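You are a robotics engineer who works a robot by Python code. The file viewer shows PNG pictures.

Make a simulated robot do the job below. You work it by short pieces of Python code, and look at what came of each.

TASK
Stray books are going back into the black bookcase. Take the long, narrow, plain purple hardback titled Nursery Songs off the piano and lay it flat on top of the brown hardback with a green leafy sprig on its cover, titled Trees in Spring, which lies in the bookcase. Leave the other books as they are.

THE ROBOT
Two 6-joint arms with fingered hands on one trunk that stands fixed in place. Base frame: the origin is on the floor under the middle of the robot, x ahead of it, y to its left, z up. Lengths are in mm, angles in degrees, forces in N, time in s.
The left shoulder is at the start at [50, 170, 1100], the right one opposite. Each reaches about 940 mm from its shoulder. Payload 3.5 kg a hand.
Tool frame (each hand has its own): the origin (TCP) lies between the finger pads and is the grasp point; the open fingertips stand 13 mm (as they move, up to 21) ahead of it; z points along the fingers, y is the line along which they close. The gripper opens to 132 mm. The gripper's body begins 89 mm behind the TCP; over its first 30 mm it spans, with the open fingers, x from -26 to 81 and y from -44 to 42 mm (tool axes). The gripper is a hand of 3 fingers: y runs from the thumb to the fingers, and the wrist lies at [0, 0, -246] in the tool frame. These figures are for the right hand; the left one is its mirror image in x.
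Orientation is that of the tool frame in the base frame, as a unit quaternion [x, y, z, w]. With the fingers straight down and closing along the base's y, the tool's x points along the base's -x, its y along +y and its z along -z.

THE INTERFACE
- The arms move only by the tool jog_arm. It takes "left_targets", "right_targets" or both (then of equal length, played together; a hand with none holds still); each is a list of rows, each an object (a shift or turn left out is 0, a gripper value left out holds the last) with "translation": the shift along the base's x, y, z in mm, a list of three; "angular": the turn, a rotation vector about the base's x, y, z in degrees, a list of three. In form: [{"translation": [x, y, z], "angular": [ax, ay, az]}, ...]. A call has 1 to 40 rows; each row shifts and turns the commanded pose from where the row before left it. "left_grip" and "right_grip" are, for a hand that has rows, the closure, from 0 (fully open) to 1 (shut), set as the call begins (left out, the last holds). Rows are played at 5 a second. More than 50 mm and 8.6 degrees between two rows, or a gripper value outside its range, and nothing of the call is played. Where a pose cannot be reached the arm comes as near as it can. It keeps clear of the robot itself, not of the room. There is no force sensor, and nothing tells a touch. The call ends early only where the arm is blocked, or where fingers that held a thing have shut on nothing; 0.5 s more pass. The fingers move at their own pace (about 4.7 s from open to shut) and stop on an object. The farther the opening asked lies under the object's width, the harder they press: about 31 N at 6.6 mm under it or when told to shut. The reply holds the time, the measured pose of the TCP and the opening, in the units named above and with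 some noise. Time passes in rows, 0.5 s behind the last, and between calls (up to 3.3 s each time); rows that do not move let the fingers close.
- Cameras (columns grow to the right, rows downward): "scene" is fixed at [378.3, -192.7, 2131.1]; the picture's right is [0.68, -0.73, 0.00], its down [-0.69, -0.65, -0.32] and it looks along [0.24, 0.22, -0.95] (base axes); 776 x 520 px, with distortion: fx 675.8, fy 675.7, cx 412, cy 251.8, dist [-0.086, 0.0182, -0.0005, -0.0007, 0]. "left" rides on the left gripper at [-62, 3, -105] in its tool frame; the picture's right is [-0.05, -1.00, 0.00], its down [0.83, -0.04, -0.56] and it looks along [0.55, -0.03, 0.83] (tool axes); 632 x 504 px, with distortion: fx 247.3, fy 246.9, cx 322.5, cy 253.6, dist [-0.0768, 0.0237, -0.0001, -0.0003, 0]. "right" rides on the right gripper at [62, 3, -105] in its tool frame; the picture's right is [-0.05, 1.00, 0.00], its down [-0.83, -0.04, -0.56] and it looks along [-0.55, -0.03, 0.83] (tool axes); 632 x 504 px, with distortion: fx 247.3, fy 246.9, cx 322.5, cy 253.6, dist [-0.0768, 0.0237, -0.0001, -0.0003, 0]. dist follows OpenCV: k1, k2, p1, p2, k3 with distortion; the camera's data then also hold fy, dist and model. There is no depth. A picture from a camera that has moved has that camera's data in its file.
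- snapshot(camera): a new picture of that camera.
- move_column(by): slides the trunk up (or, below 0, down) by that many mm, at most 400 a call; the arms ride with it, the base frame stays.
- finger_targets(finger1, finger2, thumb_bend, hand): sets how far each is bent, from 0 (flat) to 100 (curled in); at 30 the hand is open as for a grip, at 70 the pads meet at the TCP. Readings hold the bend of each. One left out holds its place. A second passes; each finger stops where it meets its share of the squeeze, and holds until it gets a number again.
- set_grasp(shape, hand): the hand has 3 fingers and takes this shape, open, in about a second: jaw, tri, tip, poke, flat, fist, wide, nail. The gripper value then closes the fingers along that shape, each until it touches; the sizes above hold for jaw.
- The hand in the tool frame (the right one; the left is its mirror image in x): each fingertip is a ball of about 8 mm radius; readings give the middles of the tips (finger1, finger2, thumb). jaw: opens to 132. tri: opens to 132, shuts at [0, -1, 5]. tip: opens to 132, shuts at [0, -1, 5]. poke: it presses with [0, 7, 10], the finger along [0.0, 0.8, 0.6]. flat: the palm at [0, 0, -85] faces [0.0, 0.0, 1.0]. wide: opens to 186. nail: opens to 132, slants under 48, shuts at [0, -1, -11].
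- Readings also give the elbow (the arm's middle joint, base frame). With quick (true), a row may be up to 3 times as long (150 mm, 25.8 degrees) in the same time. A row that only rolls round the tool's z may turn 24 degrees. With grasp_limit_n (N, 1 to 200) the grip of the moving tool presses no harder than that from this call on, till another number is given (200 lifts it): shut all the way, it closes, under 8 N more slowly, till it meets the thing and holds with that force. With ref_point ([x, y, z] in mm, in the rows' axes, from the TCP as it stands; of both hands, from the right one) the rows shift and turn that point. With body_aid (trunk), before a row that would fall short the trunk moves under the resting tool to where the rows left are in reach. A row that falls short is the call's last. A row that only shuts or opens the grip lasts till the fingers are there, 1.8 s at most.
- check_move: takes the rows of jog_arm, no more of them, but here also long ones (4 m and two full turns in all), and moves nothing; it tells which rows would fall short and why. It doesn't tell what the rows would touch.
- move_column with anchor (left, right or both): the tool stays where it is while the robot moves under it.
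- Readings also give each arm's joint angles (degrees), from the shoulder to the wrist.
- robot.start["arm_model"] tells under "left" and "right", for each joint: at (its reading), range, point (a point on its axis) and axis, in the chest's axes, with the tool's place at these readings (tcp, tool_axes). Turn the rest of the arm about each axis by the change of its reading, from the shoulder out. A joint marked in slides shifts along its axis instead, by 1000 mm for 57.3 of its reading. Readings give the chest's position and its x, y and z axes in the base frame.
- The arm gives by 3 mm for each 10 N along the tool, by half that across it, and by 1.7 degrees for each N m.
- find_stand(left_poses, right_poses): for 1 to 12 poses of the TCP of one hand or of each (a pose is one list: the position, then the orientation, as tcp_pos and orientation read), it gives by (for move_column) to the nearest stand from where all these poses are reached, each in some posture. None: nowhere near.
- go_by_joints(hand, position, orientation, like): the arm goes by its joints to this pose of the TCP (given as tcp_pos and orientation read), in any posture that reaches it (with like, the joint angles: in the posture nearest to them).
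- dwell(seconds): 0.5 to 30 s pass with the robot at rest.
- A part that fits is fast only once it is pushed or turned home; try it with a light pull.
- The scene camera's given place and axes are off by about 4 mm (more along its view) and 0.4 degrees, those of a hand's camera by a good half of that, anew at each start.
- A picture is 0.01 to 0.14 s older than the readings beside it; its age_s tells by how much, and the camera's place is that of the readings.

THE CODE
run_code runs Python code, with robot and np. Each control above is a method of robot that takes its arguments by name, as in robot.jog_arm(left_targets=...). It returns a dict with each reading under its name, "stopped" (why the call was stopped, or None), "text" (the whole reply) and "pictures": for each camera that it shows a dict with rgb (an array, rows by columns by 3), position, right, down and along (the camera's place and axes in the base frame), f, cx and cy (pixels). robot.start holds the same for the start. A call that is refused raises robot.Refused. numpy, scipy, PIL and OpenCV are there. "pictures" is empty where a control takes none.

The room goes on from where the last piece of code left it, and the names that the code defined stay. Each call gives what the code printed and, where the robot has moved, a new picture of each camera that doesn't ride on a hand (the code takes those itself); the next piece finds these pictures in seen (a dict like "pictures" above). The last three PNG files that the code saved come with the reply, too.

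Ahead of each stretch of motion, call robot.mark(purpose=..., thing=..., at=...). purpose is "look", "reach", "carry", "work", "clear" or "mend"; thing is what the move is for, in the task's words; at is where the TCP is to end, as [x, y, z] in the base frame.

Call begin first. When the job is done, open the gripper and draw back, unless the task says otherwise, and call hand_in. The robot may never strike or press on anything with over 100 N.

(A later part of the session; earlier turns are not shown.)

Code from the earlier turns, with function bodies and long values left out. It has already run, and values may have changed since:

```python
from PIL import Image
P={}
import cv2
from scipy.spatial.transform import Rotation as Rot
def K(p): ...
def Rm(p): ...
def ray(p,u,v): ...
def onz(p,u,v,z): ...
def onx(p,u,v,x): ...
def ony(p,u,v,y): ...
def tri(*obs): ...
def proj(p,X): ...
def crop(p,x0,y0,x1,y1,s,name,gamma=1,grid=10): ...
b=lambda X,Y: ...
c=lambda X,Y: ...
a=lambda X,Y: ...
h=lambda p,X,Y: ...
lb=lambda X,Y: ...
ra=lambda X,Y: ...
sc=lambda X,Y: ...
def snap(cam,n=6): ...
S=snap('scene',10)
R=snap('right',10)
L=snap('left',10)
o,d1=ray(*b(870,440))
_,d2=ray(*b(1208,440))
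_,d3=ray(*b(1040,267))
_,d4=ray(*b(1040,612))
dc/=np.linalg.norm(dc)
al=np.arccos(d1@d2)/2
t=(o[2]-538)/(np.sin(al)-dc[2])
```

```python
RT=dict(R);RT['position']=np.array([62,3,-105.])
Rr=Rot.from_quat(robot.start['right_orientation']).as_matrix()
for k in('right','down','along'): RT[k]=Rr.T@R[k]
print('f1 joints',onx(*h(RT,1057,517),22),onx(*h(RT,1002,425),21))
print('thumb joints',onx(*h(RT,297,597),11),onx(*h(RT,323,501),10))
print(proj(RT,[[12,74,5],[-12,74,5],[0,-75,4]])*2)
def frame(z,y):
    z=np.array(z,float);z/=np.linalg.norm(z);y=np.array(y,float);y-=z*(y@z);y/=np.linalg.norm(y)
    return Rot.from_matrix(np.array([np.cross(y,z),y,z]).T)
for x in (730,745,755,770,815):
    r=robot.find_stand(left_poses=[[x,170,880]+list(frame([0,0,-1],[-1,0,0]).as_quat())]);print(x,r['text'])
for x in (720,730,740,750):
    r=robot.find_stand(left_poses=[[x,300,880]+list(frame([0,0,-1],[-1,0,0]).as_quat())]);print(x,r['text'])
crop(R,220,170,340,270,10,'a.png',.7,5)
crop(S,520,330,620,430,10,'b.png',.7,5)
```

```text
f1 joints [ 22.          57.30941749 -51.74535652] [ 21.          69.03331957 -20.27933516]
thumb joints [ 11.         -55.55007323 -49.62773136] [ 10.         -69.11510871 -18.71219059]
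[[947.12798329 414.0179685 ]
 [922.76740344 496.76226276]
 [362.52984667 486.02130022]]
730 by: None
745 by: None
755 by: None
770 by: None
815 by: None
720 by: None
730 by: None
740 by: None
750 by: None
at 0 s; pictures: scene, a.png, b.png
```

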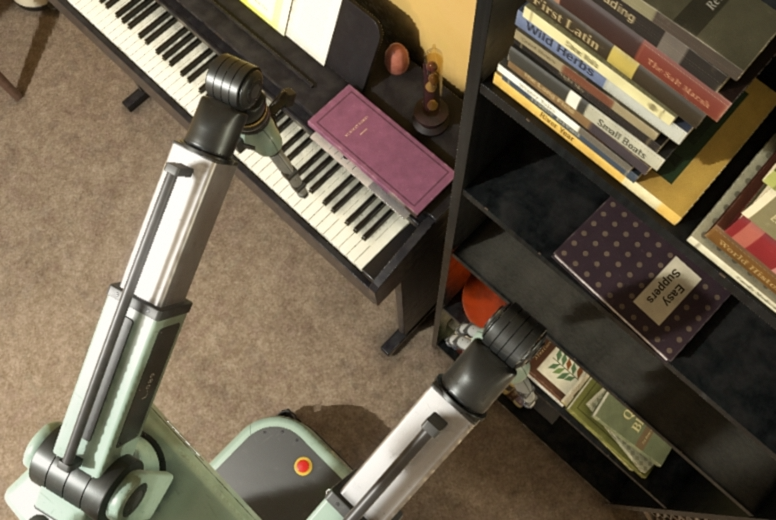

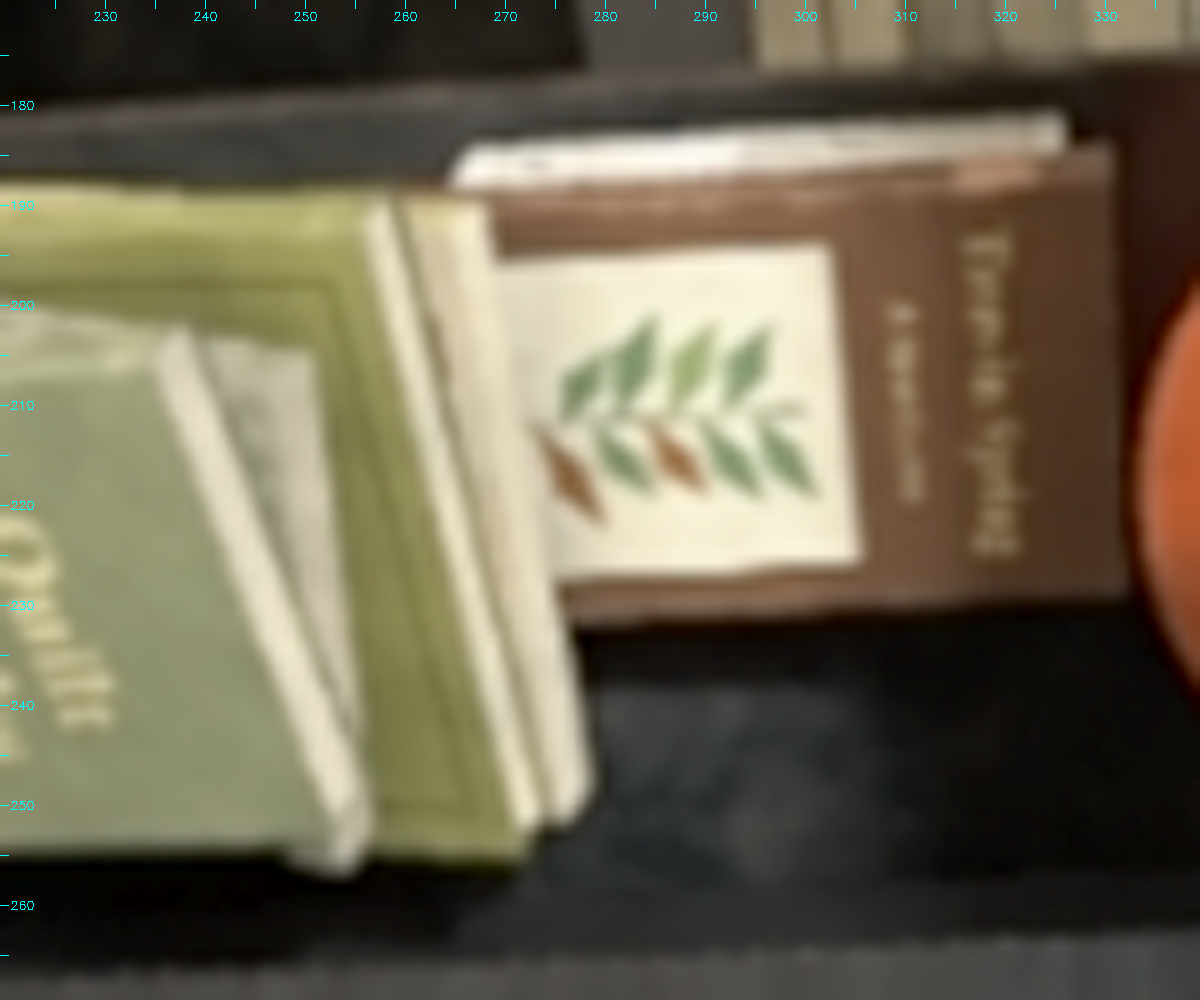

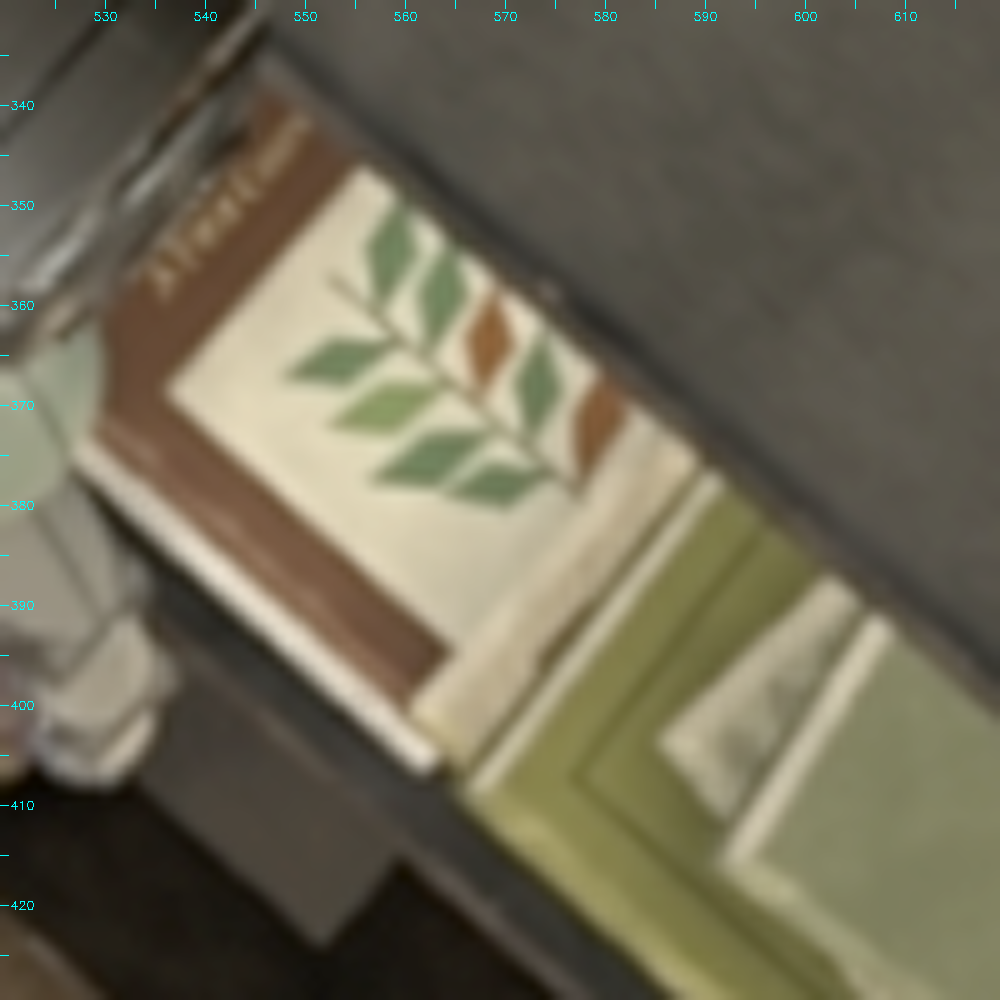

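```python
from scipy.optimize import least_squares
AM=robot.start['arm_model']
def fk(hand,q,cz=1099):
    m=AM[hand];T=np.eye(4)
    for i in range(7):
        ax=np.array(m['axis'][i]);d=q[i]-m['at'][i]
        if np.linalg.norm(ax)<.5: continue
        ax=ax/np.linalg.norm(ax);E=np.eye(4)
        if m['slides'][i]: E[:3,3]=ax*d*1000/57.3
        else:
            Rr=Rot.from_rotvec(ax*np.radians(d)).as_matrix();p=np.array(m['point'][i]);E[:3,:3]=Rr;E[:3,3]=p-Rr@p
        T=T@E
    return T[:3,:3]@m['tcp']+T[:3,3]+[0,0,cz],Rot.from_matrix(T[:3,:3]@np.array(m['tool_axes']).T)
def ik(hand,pos,rot,cz=1099,q0=None):
    q0=np.array(AM[hand]['at'] if q0 is None else q0,float)
    def f(q):
        p,r=fk(hand,q,cz);return np.r_[p-pos,(r*rot.inv()).as_rotvec()*300,1e-3*(q-q0)]
    return least_squares(f,q0).x.round(1)
def gr(phi,th,tau=0):
    # closing axis at azimuth phi (thumb->fingers), wrist leaning to the right of it by th, far side raised by tau
    r=frame([0,np.sin(np.radians(th)),-np.cos(np.radians(th))],[1,0,0])
    return Rot.from_euler('z',phi,degrees=True)*Rot.from_euler('y',-tau,degrees=True)*r
for phi,th,tau in [(-30,35,0),(-25,35,3),(-20,35,6),(-30,30,3)]:
    q=ik('left',np.array([815,290,885.]),gr(phi,th,tau));q2=ik('left',np.array([765,-232,595.]),gr(phi-90,th,tau),850,q)
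    print(phi,th,tau,q,q2,robot.find_stand(left_poses=[[815,290,885]+list(gr(phi,th,tau).as_quat())])['text'])
for x in (730,740,745,750,760):
    r=robot.find_stand(left_poses=[[x,170,860]+list(frame([0,0,-1],[1,0,0]).as_quat())]);print(x,r['text'])
for nm,uv,z in [('top edge',(304,108),855),('chamfer low',(295,117),830),('stand corner',(362,91),855),('thermo',(430,120),860),('egg',(396,60),885),('cheek',(435,219),860)]:
    print(nm,onz(S,*uv,z).round())
print('chair',[onz(*h(L,*uv),z).round() for uv in [(1120,460),(1030,530),(1200,640)] for z in (0,400,700)])
print('mag corner',tri(lb(497,52),(S,380+335/14-.5,170+685/14-.5)))
```

```text
-30 35 0 [ -0.2  88.9   0.   15.7 -31.4 -72.5 -24.6] [-29.2  85.4   0.   15.    0.6 -50.5 -91.1] by: None
-25 35 3 [ -0.3  88.9   0.   15.8 -31.8 -72.9 -18.6] [-29.3  85.4  -0.   14.9  -0.  -50.3 -84.7] by: None
-20 35 6 [ -0.4  88.8   0.   15.9 -32.3 -73.2 -12.4] [-29.5  85.3   0.   14.9  -0.8 -49.9 -78.3] by: None
-30 30 3 [  1.6  89.8   0.   15.7 -25.  -72.4 -26.8] [-28.3  86.5  -0.   16.    4.2 -56.6 -92.3] by: None
730 by: None
740 by: None
745 by: None
750 by: None
760 by: None
top edge [780. 502. 855.]
chamfer low [759. 514. 830.]
stand corner [896. 440. 855.]
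thermo [942. 280. 860.]
egg [990. 426. 885.]
cheek [781. 119. 860.]
chair [array([   83., -1086.,     0.]), array([ 267., -623.,  400.]), array([ 405., -275.,  700.]), array([-178., -932.,    0.]), array([  91., -519.,  400.]), array([ 293., -209.,  700.]), array([ -658., -1888.,     0.]), array([ -232., -1162.,   400.]), array([  88., -618.,  700.])]
mag corner (array([737.1, 165.4, 863.7]), [0.2, 0.2])
at 0 s; pictures: scene
```

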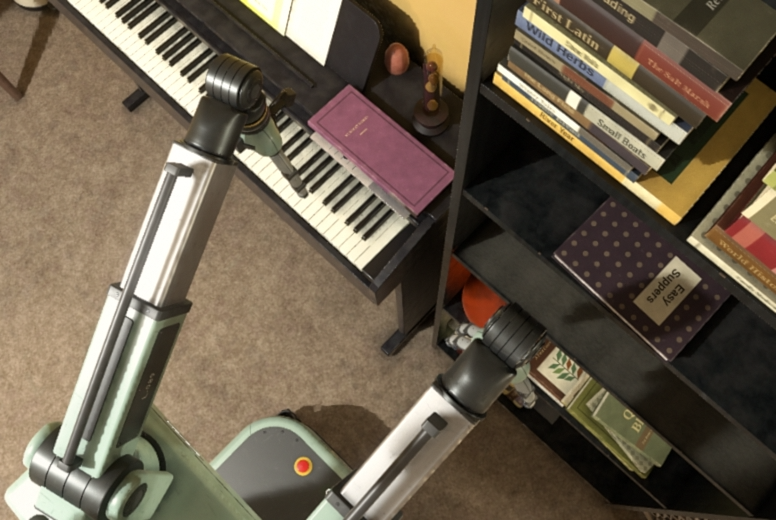

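```python
ST=robot.start
def cur(hand): return np.array(ST[hand+'_tcp_pos'],float),Rot.from_quat(ST[hand+'_orientation'])
def chk(hand,poses):
    p,r=cur(hand);rows=[]
    for P2,R2 in poses:
        rows.append({'translation':list(map(float,np.array(P2)-p)),'angular':list(map(float,(R2*r.inv()).as_rotvec(degrees=True)))});p,r=np.array(P2,float),R2
    return robot.check_move(**{hand+'_targets':rows})['text']
for x in (690,710,720,730,740,748,760):
    print(x,robot.find_stand(left_poses=[[x,170,860]+list(frame([0,0,-1],[1,0,0]).as_quat())])['text'],chk('left',[([x,170,860],frame([0,0,-1],[1,0,0]))]))
for phi,th,tau in [(-30,35,0),(-25,35,3),(-30,40,3)]:
    print(chk('left',[([815,290,885],gr(phi,th,tau))]))
```

```text
690 by: 0.0 every row is in reach
left fingertips at the last pose, as now bent (base frame): [[763.0, 157.0, 855.0], [763.0, 181.0, 855.0], [614.0, 169.0, 856.0]]
710 by: 0.0 every row is in reach
left fingertips at the last pose, as now bent (base frame): [[783.0, 157.0, 855.0], [783.0, 181.0, 855.0], [634.0, 169.0, 856.0]]
720 by: None every row is in reach
left fingertips at the last pose, as now bent (base frame): [[793.0, 157.0, 855.0], [793.0, 181.0, 855.0], [644.0, 169.0, 856.0]]
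730 by: None every row is in reach
left fingertips at the last pose, as now bent (base frame): [[803.0, 157.0, 855.0], [803.0, 181.0, 855.0], [654.0, 169.0, 856.0]]
740 by: None every row is in reach
left fingertips at the last pose, as now bent (base frame): [[813.0, 157.0, 855.0], [813.0, 181.0, 855.0], [664.0, 169.0, 856.0]]
748 by: None every row is in reach
left fingertips at the last pose, as now bent (base frame): [[821.0, 157.0, 855.0], [821.0, 181.0, 855.0], [672.0, 169.0, 856.0]]
760 by: None left hand would fall short: row 1 (row 1: joint 3 at its end (1 is at the shoulder); short by 22.0 mm and 5.0 degrees; no clear posture reaches the last pose from here; it does with the tool turned by [0.0, -15.0, 0.0] degrees about the base axes; with body_aid the robot looks for a place from which the rows are in reach)
left fingertips at the last pose, as now bent (base frame): [[833.0, 157.0, 855.0], [833.0, 181.0, 855.0], [684.0, 169.0, 856.0]]
every row is in reach
left fingertips at the last pose, as now bent (base frame): [[875.0, 246.0, 874.0], [885.0, 263.0, 888.0], [750.0, 329.0, 882.0]]
every row is in reach
left fingertips at the last pose, as now bent (base frame): [[879.0, 252.0, 878.0], [887.0, 270.0, 892.0], [748.0, 323.0, 878.0]]
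every row is in reach
left fingertips at the last pose, as now bent (base frame): [[876.0, 247.0, 878.0], [884.0, 263.0, 893.0], [751.0, 329.0, 878.0]]
at 0 s; pictures: scene
```

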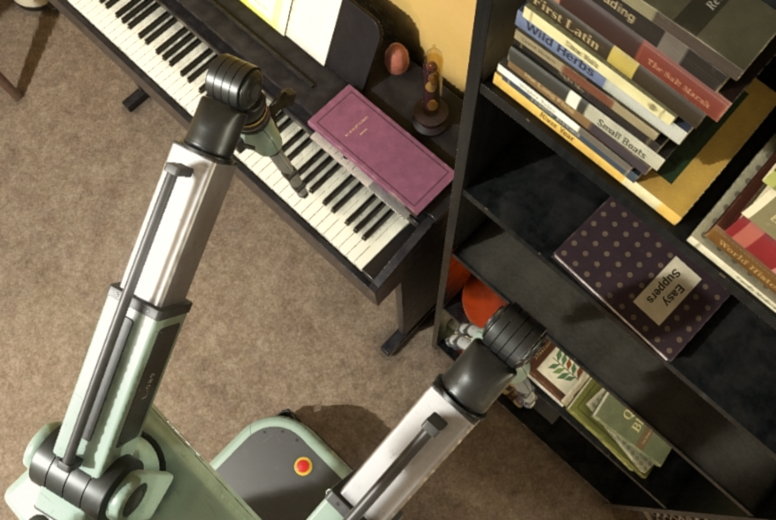

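```python
from scipy.spatial.transform import Slerp
from scipy.interpolate import PchipInterpolator
def path(hand,wps,step=35,ang=7.5,n=None):
    p,r=cur(hand);ps=[p]+[np.array(w[0],float) for w in wps];rs=[r]+[w[1] for w in wps]
    d=[max(np.linalg.norm(ps[i+1]-ps[i])/step,np.degrees((rs[i+1]*rs[i].inv()).magnitude())/ang,1e-3) for i in range(len(wps))]
    s=np.r_[0,np.cumsum(d)];pi=PchipInterpolator(s,np.array(ps));sl=Slerp(s,Rot.concatenate(rs))
    if n is None: n=max(2,int(np.ceil(s[-1]))+1)
    w=np.ones(n);w[0]=w[-1]=.5;t=np.clip(np.r_[0,np.cumsum(w)]/w.sum()*s[-1],0,s[-1])
    PP=pi(t);RR=sl(t)
    rows=[{'translation':list(map(float,PP[i+1]-PP[i])),'angular':list(map(float,(RR[i+1]*RR[i].inv()).as_rotvec(degrees=True)))} for i in range(n)]
    return rows,PP,RR
def show(r,hands=('left',)):
    global ST;ST=r
    print('t',r['clock'],'stopped',r['stopped'],'chest',r['chest position'])
    for hd in hands:
        print(hd,{k[len(hd)+1:]:r[k] for k in r if k.startswith(hd+'_') and 'elbow' not in k})
def go(hand,wps,step=35,ang=7.5,**kw):
    rows,_,_=path(hand,wps,step,ang)
    t=robot.check_move(**{hand+'_targets':rows})['text']
    if not t.startswith('every row'): print('NOT MOVED',t);return
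    show(robot.jog_arm(**{hand+'_targets':rows},**kw),(hand,))
robot.mark(purpose='reach',thing='purple hardback Nursery Songs',at=[815,290,880])
go('left',[([715,235,985],gr(-30,24))])
L1=snap('left');print(L1['position'])
crop(L1,0,0,632,504,2,'a.png',.8,20)
```

```text
t 4.8 stopped None chest [0.4, -0.3, 1099.0]
left {'tcp_pos': [713.6, 235.5, 985.2], 'orientation': [0.847, 0.49, 0.18, -0.101], 'width': 131.7, 'shape': 'jaw', 'bend': [30.0, 30.0, 30.0], 'fingertips': [[-12.0, 74.3, 5.0], [11.6, 74.2, 4.6], [-0.4, -75.0, 3.8]], 'joint angles': [-2.0, 100.3, 0.0, 11.6, -20.8, -88.5, -29.5]}
[ 666.7  147.9 1055.9]
at 5 s; pictures: scene, a.png
```

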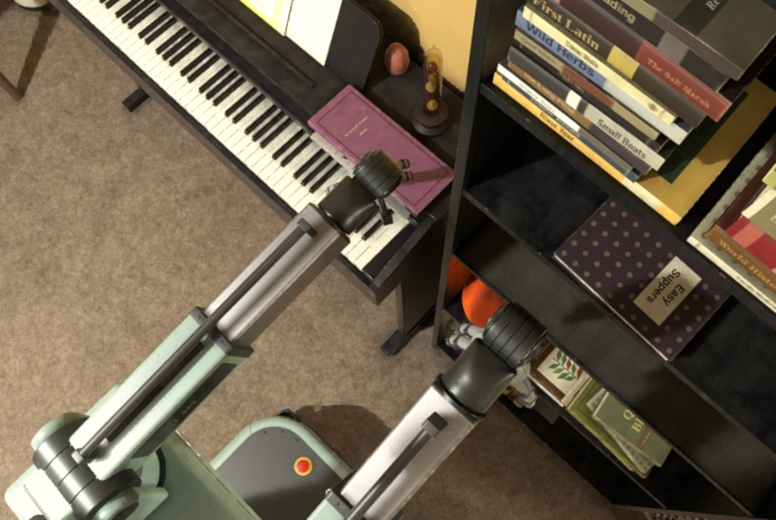

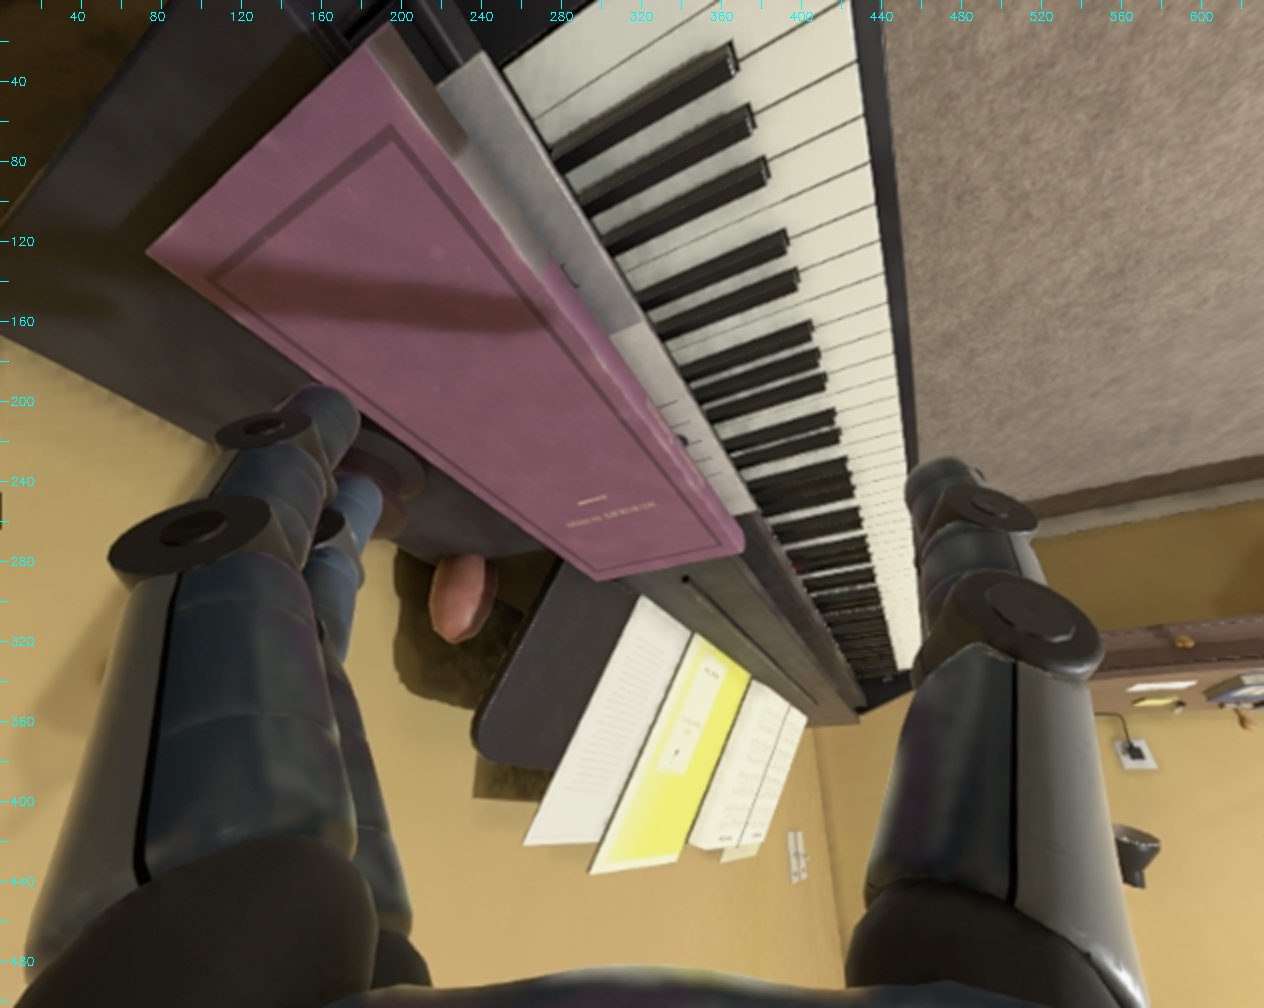

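```python
crop(L1,140,0,300,120,8,'a.png',.55,5)
crop(L1,270,210,410,320,8,'b.png',.55,5)
crop(L1,0,60,200,230,6,'c.png',.45,5)
print('frame nr',tri(h(L1,391,131),a(745,875)))
print('frame fr',tri(h(L1,210,278),a(950,676)))
print('frame fl',tri(h(L1,606,569),a(368,192)))
print('frame nl',tri(h(L1,724,546),a(165,374)))
print('fr',tri(h(L1,146,252),a(1001,682)))
print('fl',tri(h(L1,597,581),a(356,143)))
```

```text
frame nr (array([764.4, 162.8, 887.5]), [0.2, 0.2])
frame fr (array([864.2, 161.5, 890.7]), [0.5, 0.5])
frame fl (array([860.7, 440.3, 891. ]), [4.2, 4.2])
frame nl (array([760.8, 436.3, 895.5]), [2.0, 2.0])
fr (array([873.4, 146. , 891.9]), [0.7, 0.7])
fl (array([874.5, 455.6, 892.3]), [1.0, 1.0])
at 5 s; pictures: a.png, b.png, c.png
```

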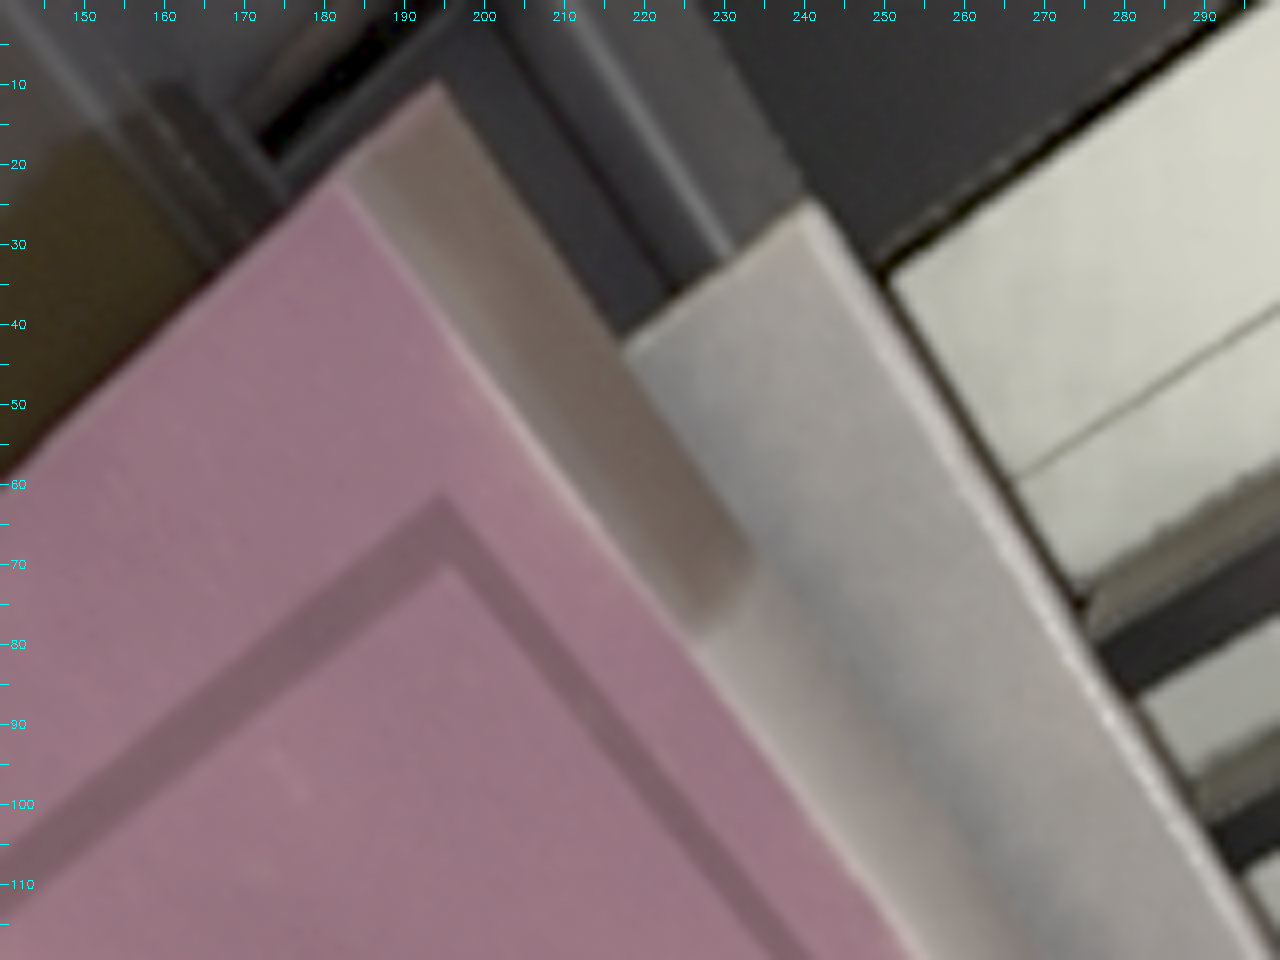

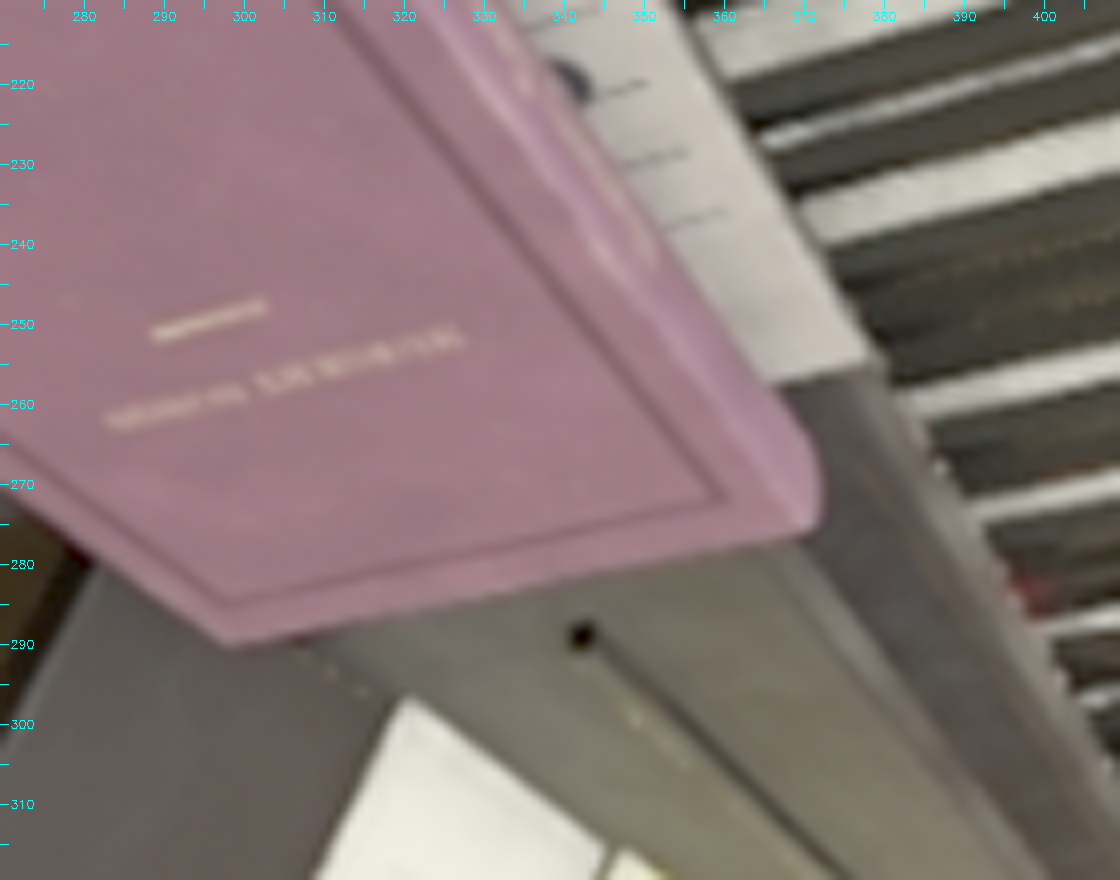

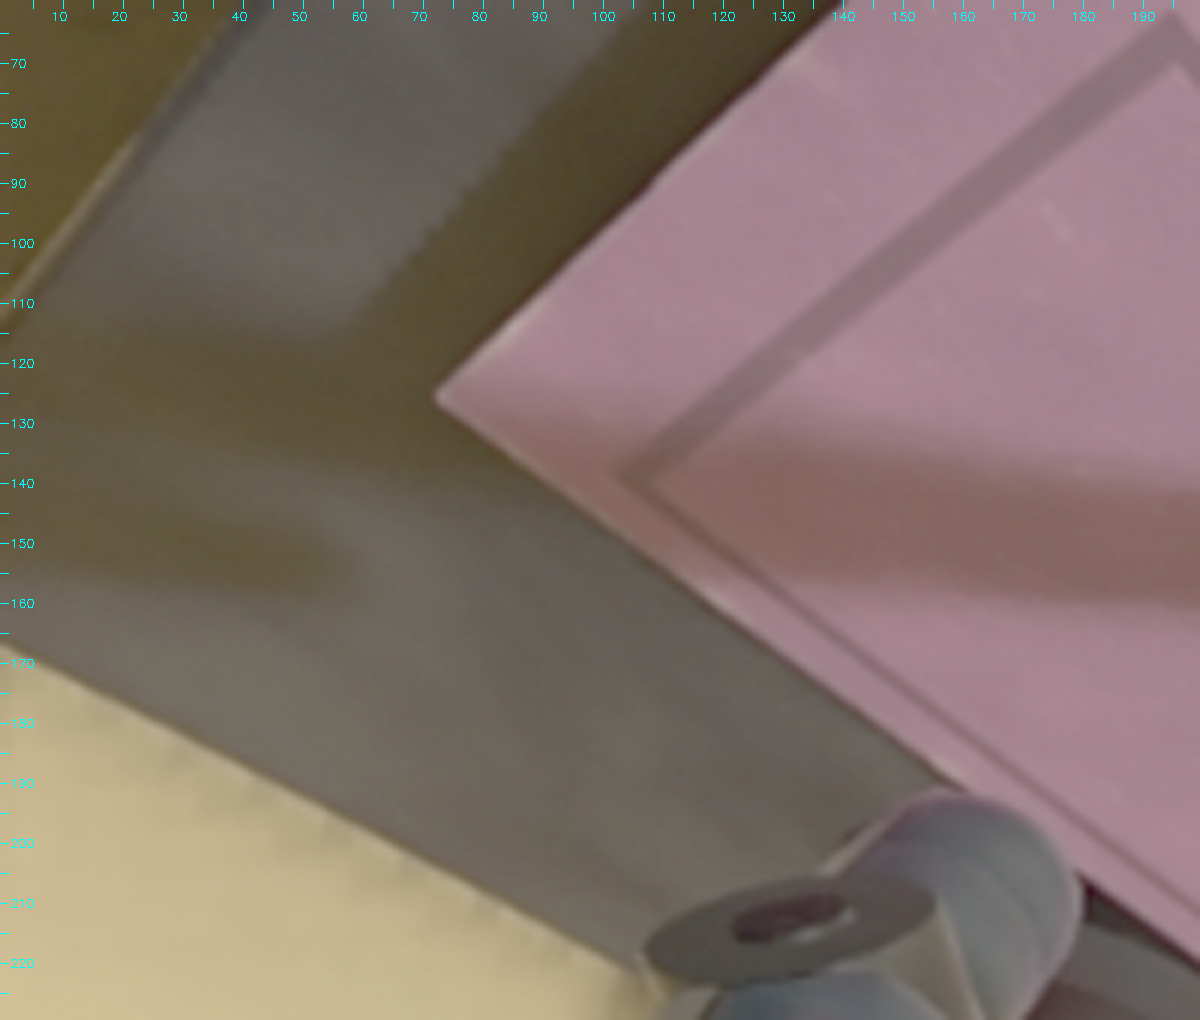

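```python
la=lambda X,Y:(L1,140+X/8-.5,Y/8-.5)
l2=lambda X,Y:(L1,270+X/8-.5,210+Y/8-.5)
sa=lambda X,Y:(S,285+X/14-.5,85+Y/14-.5)
sb=lambda X,Y:(S,380+X/14-.5,170+Y/14-.5)
print('frame nl',tri(l2(722,498),sa(458,524)),'fl',tri(l2(226,604),sa(932,98)),'nr',tri(la(443,530),sb(482,500)))
print('txt',tri(l2(152,336),ra(828,660),a(465,413)),tri(l2(268,305),ra(877,606),a(420,450)))
for z in (887,890):
    t=onz(*la(335,180),z);print('top nr',t,'bottom',onx(*la(440,78),t[0]),onx(*la(440,78),t[0]-1.5))
    t=onz(*l2(805,530),z);print('top nl',t,'bottom',onx(*l2(812,440),t[0]))
    print(onz(*h(L1,146,252),z),onz(*l2(230,648),z))
print('mag nr',tri(la(808,198),sb(335,685),lb(497,50)),tri(la(808,198),lb(497,50)))
print('mag nl',tri(l2(868,360),sa(350,722)))
print('mag mid',tri(h(L1,641,322),ra(642,382),a(468,765)))
print('dot',tri(l2(592,95),a(338,590)))
for z in (866,870): print('mag/book',onz(*la(622,345),z),onz(*l2(770,388),z))
print('rail end',tri(l2(582,635),a(135,158)))
print('cheek edge',tri(la(60,70),sb(745,665)))
print('key corner',tri(la(888,275),sb(410,740),lb(258,40)))
```

```text
frame nl (array([762.5, 436.8, 893.4]), [1.1, 1.1]) fl (array([863. , 437. , 893.6]), [0.8, 0.8]) nr (array([765.4, 163.1, 886.2]), [0.0, 0.0])
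txt (array([821.8, 351.3, 892.4]), [1.1, 2.6, 2.2]) (array([801.4, 352.5, 892. ]), [1.1, 2.5, 1.7])
top nr [754.55537175 145.7187054  887.        ] bottom [754.55537175 145.31092532 864.11584965] [753.05537175 145.35512992 867.3902792 ]
top nl [755.51011143 466.16501385 887.        ] bottom [755.51011143 476.77134254 862.30342403]
[879.02016491 145.36556211 887.        ] [880.99099932 467.91690875 887.        ]
top nr [752.99488557 145.75744954 890.        ] bottom [752.99488557 145.35691243 867.52231769] [751.49488557 145.40111704 870.79674724]
top nl [753.93266717 460.51199406 890.        ] bottom [753.93266717 470.92993326 865.74208435]
[875.2489364  145.41057876 890.        ] [877.18476487 462.23277183 890.        ]
mag nr (array([737.1, 164.5, 862.2]), [1.8, 1.2, 0.9]) (array([738.1, 163.3, 858.4]), [0.8, 0.8])
mag nl (array([733.8, 433.8, 874.7]), [1.0, 1.0])
mag mid (array([733.8, 265.6, 871.3]), [1.8, 2.6, 1.9])
dot (array([745.7, 337.9, 884.6]), [2.1, 2.1])
mag/book [753.89288721 162.76725466 866.        ] [754.92542943 448.95470363 866.        ]
mag/book [752.05628085 162.45409501 870.        ] [753.06707389 442.61337233 870.        ]
rail end (array([823.5, 519.2, 873.6]), [0.8, 0.8])
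cheek edge (array([786.3, 129.7, 848.3]), [2.3, 2.3])
key corner (array([768.5, 182.2, 752.1]), [3.0, 1.2, 4.1])
at 5 s; pictures: none, as the robot has not moved
```

```python
def trixz(*obs):
    A=[];B=[]
    for p,u,v in obs:
        o,d=ray(p,u,v);n=np.array([d[2],-d[0]]);n/=np.linalg.norm(n);A.append(n);B.append(n@o[[0,2]])
    return np.linalg.lstsq(np.array(A),np.array(B),rcond=None)[0].round(1)
print('lip highlight',trixz(la(690,190),sb(495,722)))
print('lip low',trixz(la(760,120),sb(470,770)))
print('groove',trixz(la(620,200),sb(480,670)))
print('top edge',trixz(la(130,150),sb(690,615)))
print('keys back',trixz(la(1000,480),ra(440,312)))
print('mag edge top',trixz(la(1000,520),ra(450,388),lb(300,27)))
S1=snap('scene',10);R1=snap('right',6)
crop(S1,230,40,330,150,10,'a.png',.5,5)
crop(L1,350,230,460,370,8,'b.png',.5,5)
crop(R,515,205,632,260,11,'c.png',.6,5)
```

```text
lip highlight [763.3 812.7]
lip low [760.7 793. ]
groove [763.3 828. ]
top edge [780.6 861. ]
keys back [774.4 747.5]
mag edge top [740.2 854.3]
at 5 s; pictures: a.png, b.png, c.png
```

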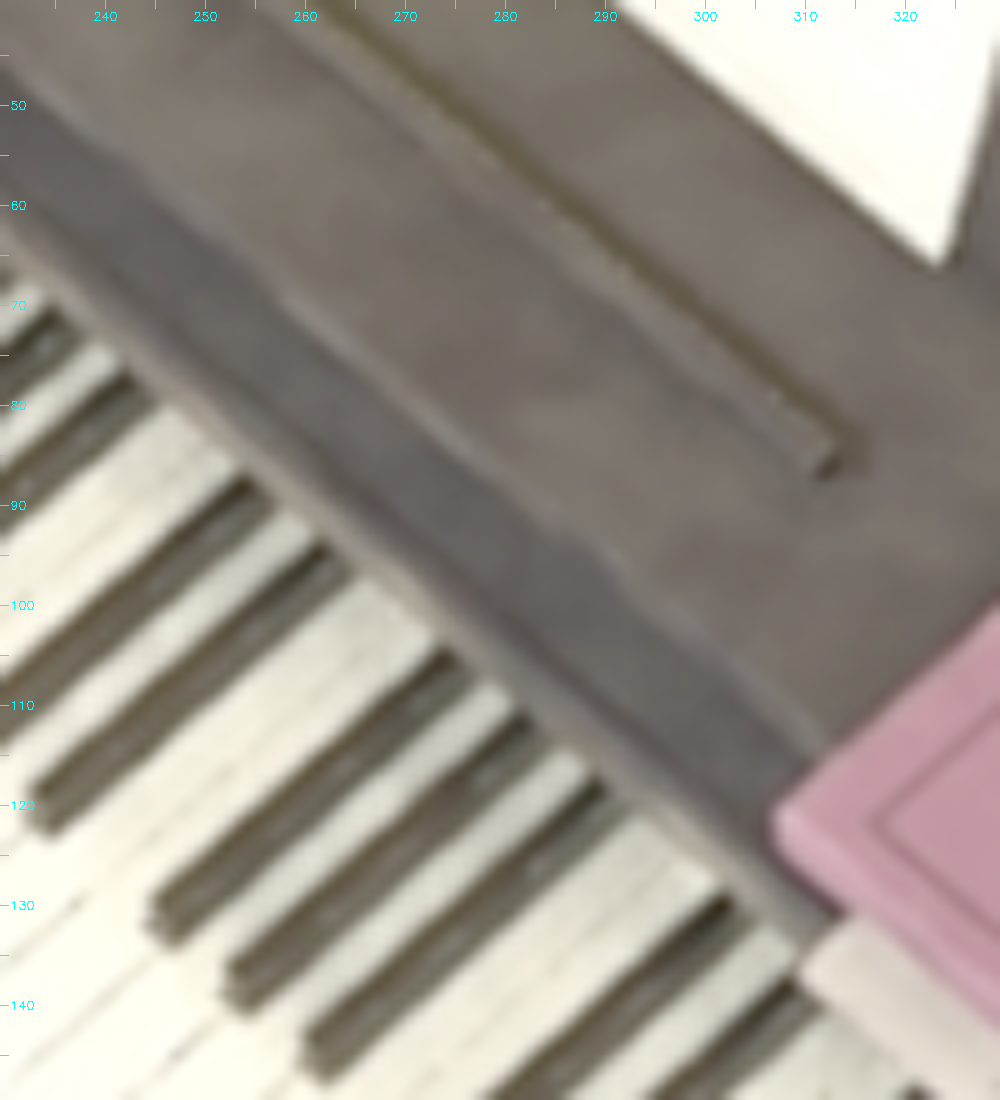

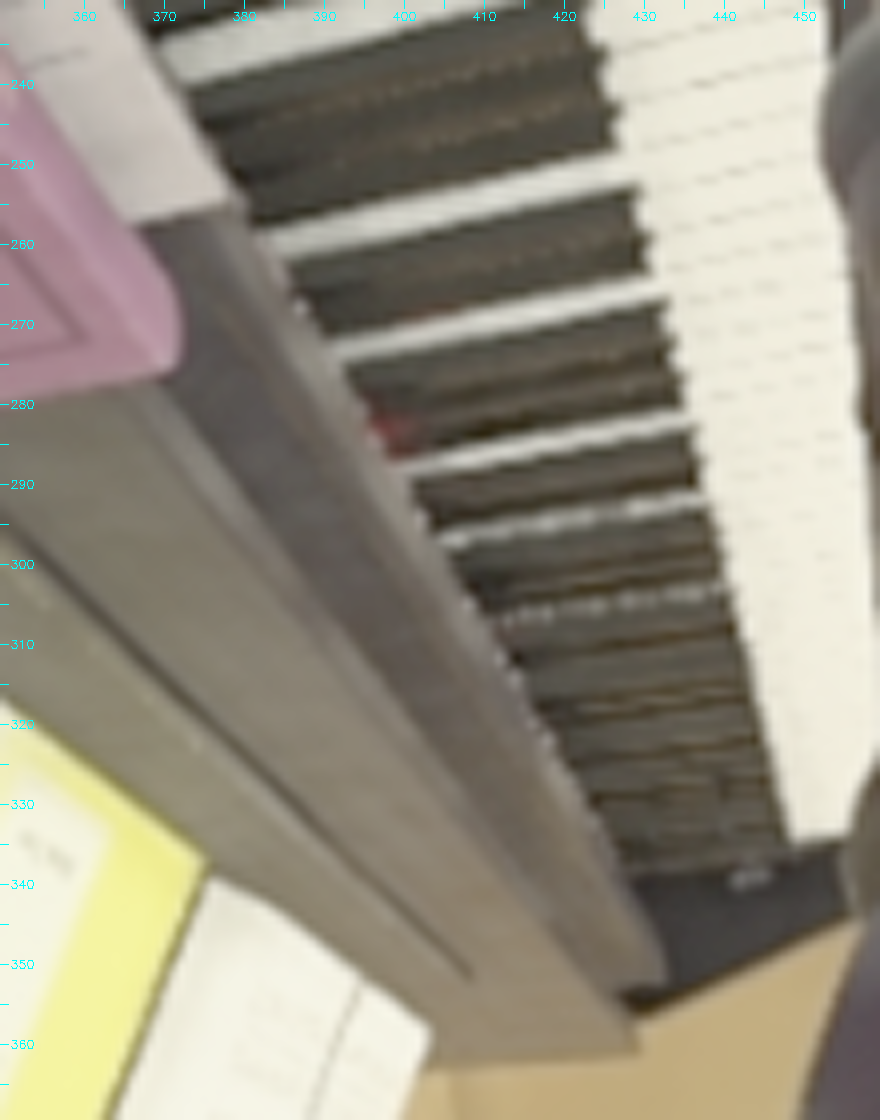

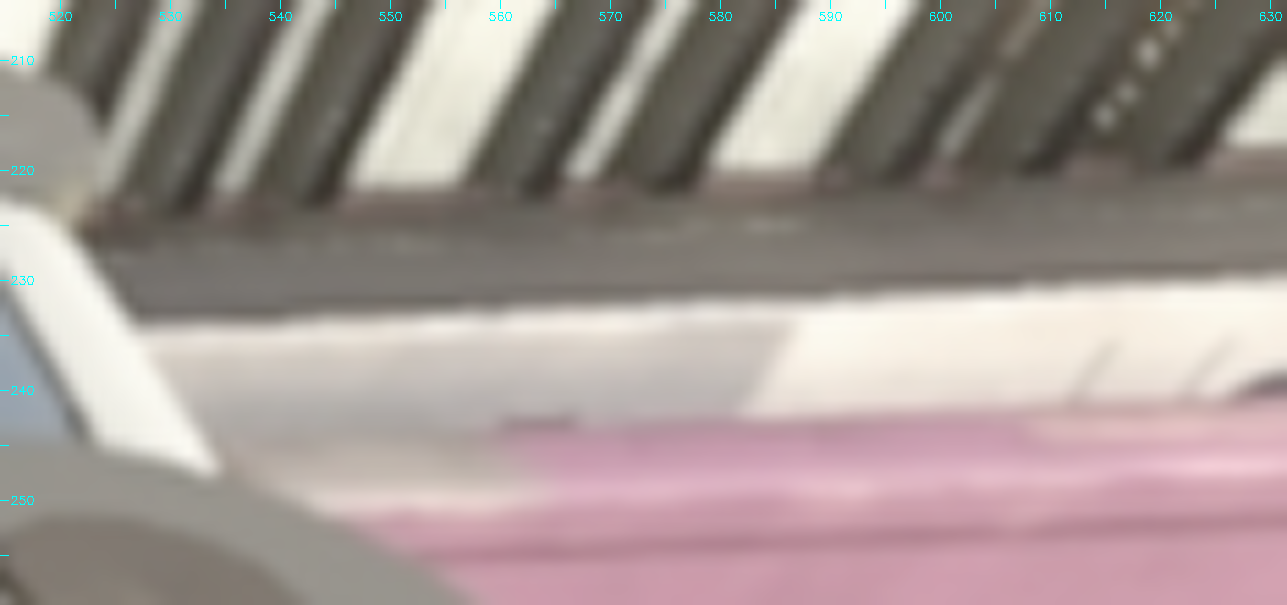

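```python
r=robot.set_grasp(shape='wide',hand='left');show(r)
L2=snap('left')
crop(L2,0,0,632,504,2,'a.png',.7,20)
```

```text
t 5.8 stopped None chest [0.4, -0.3, 1099.0]
left {'tcp_pos': [713.5, 235.6, 985.3], 'orientation': [0.847, 0.49, 0.18, -0.101], 'width': 185.8, 'shape': 'wide', 'bend': [2.0, 2.0, 0.0], 'fingertips': [[-11.9, 102.0, -12.7], [12.0, 101.7, -11.7], [-0.2, -102.1, -15.5]], 'joint angles': [-2.0, 100.3, 0.0, 11.6, -20.8, -88.6, -29.5]}
at 6 s; pictures: scene, a.png
```

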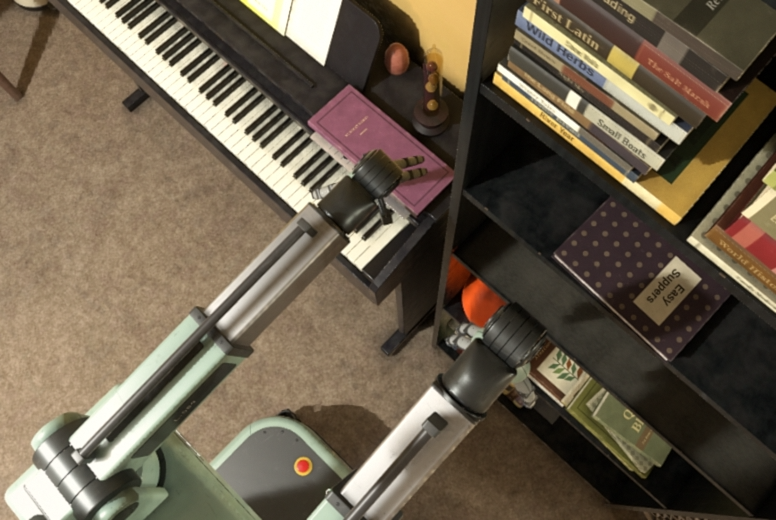

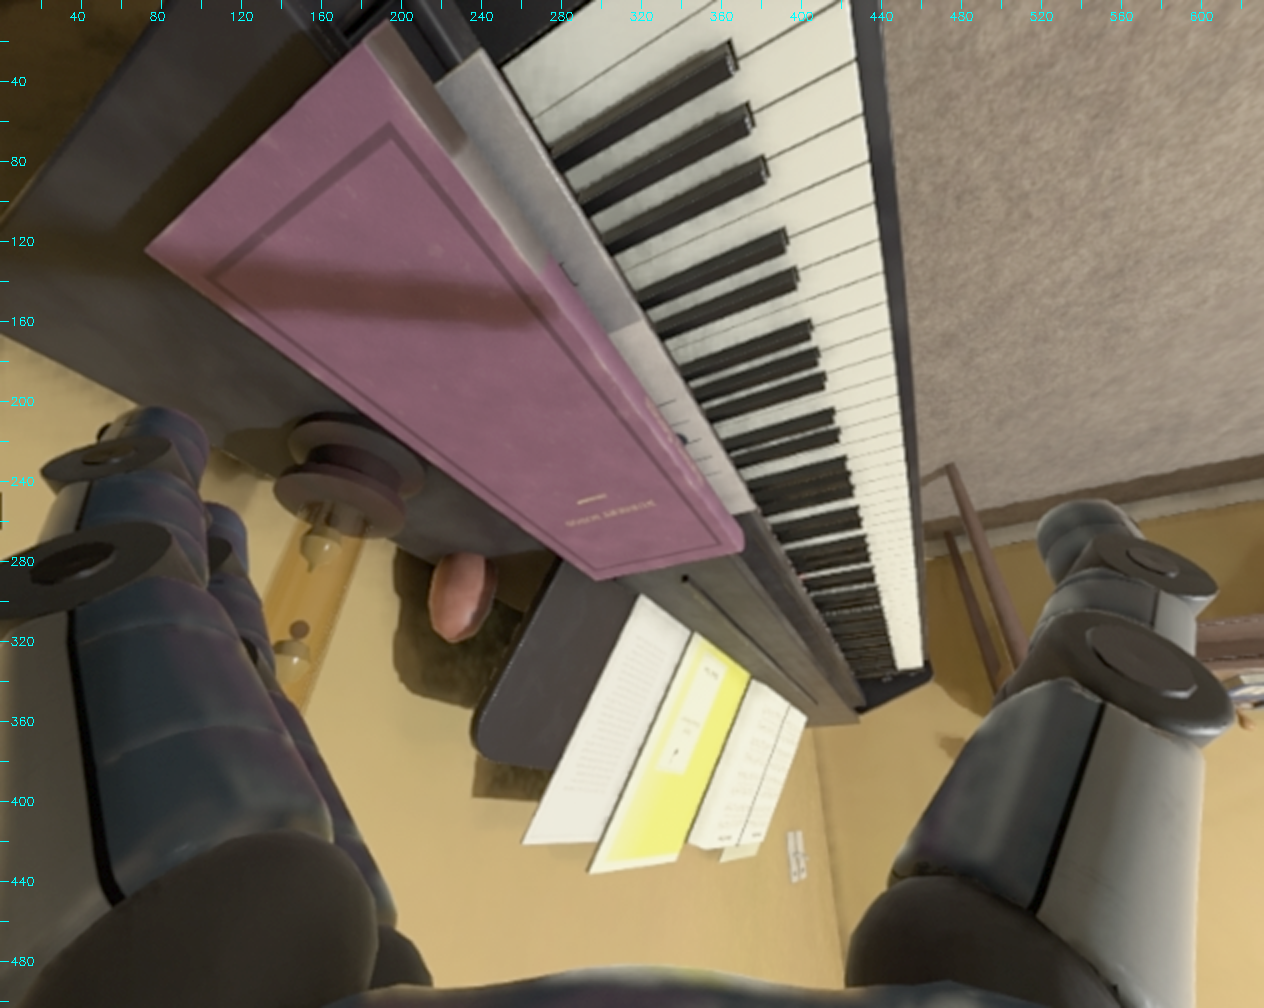

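```python
def toolcam(p,r,hand):
    T=dict(p);Rr=Rot.from_quat(r[hand+'_orientation']).as_matrix()
    T['position']=np.array([-62 if hand=='left' else 62,3,-105.])
    for k in('right','down','along'): T[k]=Rr.T@p[k]
    return T
LT=toolcam(L2,ST,'left')
for xx in (20,22):
    print('jaw f1',onx(*h(LT,193,527),-xx).round(1),onx(*h(LT,263,425),-xx+1).round(1),'wide',onx(*h(LT,72,564),-xx).round(1),onx(*h(LT,106,453),-xx+1).round(1))
for xx in (10,12):
    print('jaw th',onx(*h(LT,1030,611),-xx).round(1),onx(*h(LT,990,507),-xx+1).round(1),'wide',onx(*h(LT,1143,660),-xx).round(1),onx(*h(LT,1153,561),-xx+1).round(1))
print('thermo base',[onz(*h(L2,*q),868).round() for q in [(288,435),(320,419),(360,425),(425,478)]])
print([onz(*a(*q),868).round() for q in [(735,370),(770,435),(845,455),(930,415)]])
print('thermo top disc',tri(h(L2,340,500),a(850,315)))
# rectified cover
xs,ys=np.meshgrid(np.arange(740,890,.2),np.arange(420,320,-.2))
out=[]
for p in (L2,S):
    uv=proj(p,np.c_[xs.ravel(),ys.ravel(),np.full(xs.size,892)]).astype(np.float32).reshape(*xs.shape,2)
    out.append(cv2.remap(p['rgb'],uv[...,0],uv[...,1],cv2.INTER_CUBIC))
Image.fromarray(np.vstack(out)).save('a.png')
crop(L1,90,180,200,310,8,'b.png',.45,5)
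crop(L2,480,230,632,400,6,'c.png',.5,5)
```

```text
jaw f1 [-20.   64.1 -51.6] [-19.   77.4 -16.3] wide [-20.   72.8 -60.2] [-19.   97.1 -30.1]
jaw f1 [-22.   61.2 -54.1] [-21.   74.  -20.4] wide [-22.   69.5 -62.3] [-21.   92.8 -33.6]
jaw th [-10.  -60.9 -51.9] [ -9.  -74.3 -19.5] wide [-10.  -72.2 -61.4] [ -9.  -97.7 -36.5]
jaw th [-12.  -58.5 -53.9] [-11.  -71.4 -22.7] wide [-12.  -69.3 -63. ] [-11.  -93.9 -39.1]
thermo base [array([965., 243., 868.]), array([933., 243., 868.]), array([916., 258., 868.]), array([922., 313., 868.])]
[array([910., 303., 868.]), array([899., 276., 868.]), array([912., 252., 868.]), array([944., 241., 868.])]
thermo top disc (array([937.7, 274.6, 904.4]), [0.1, 0.1])
at 6 s; pictures: a.png, b.png, c.png
```

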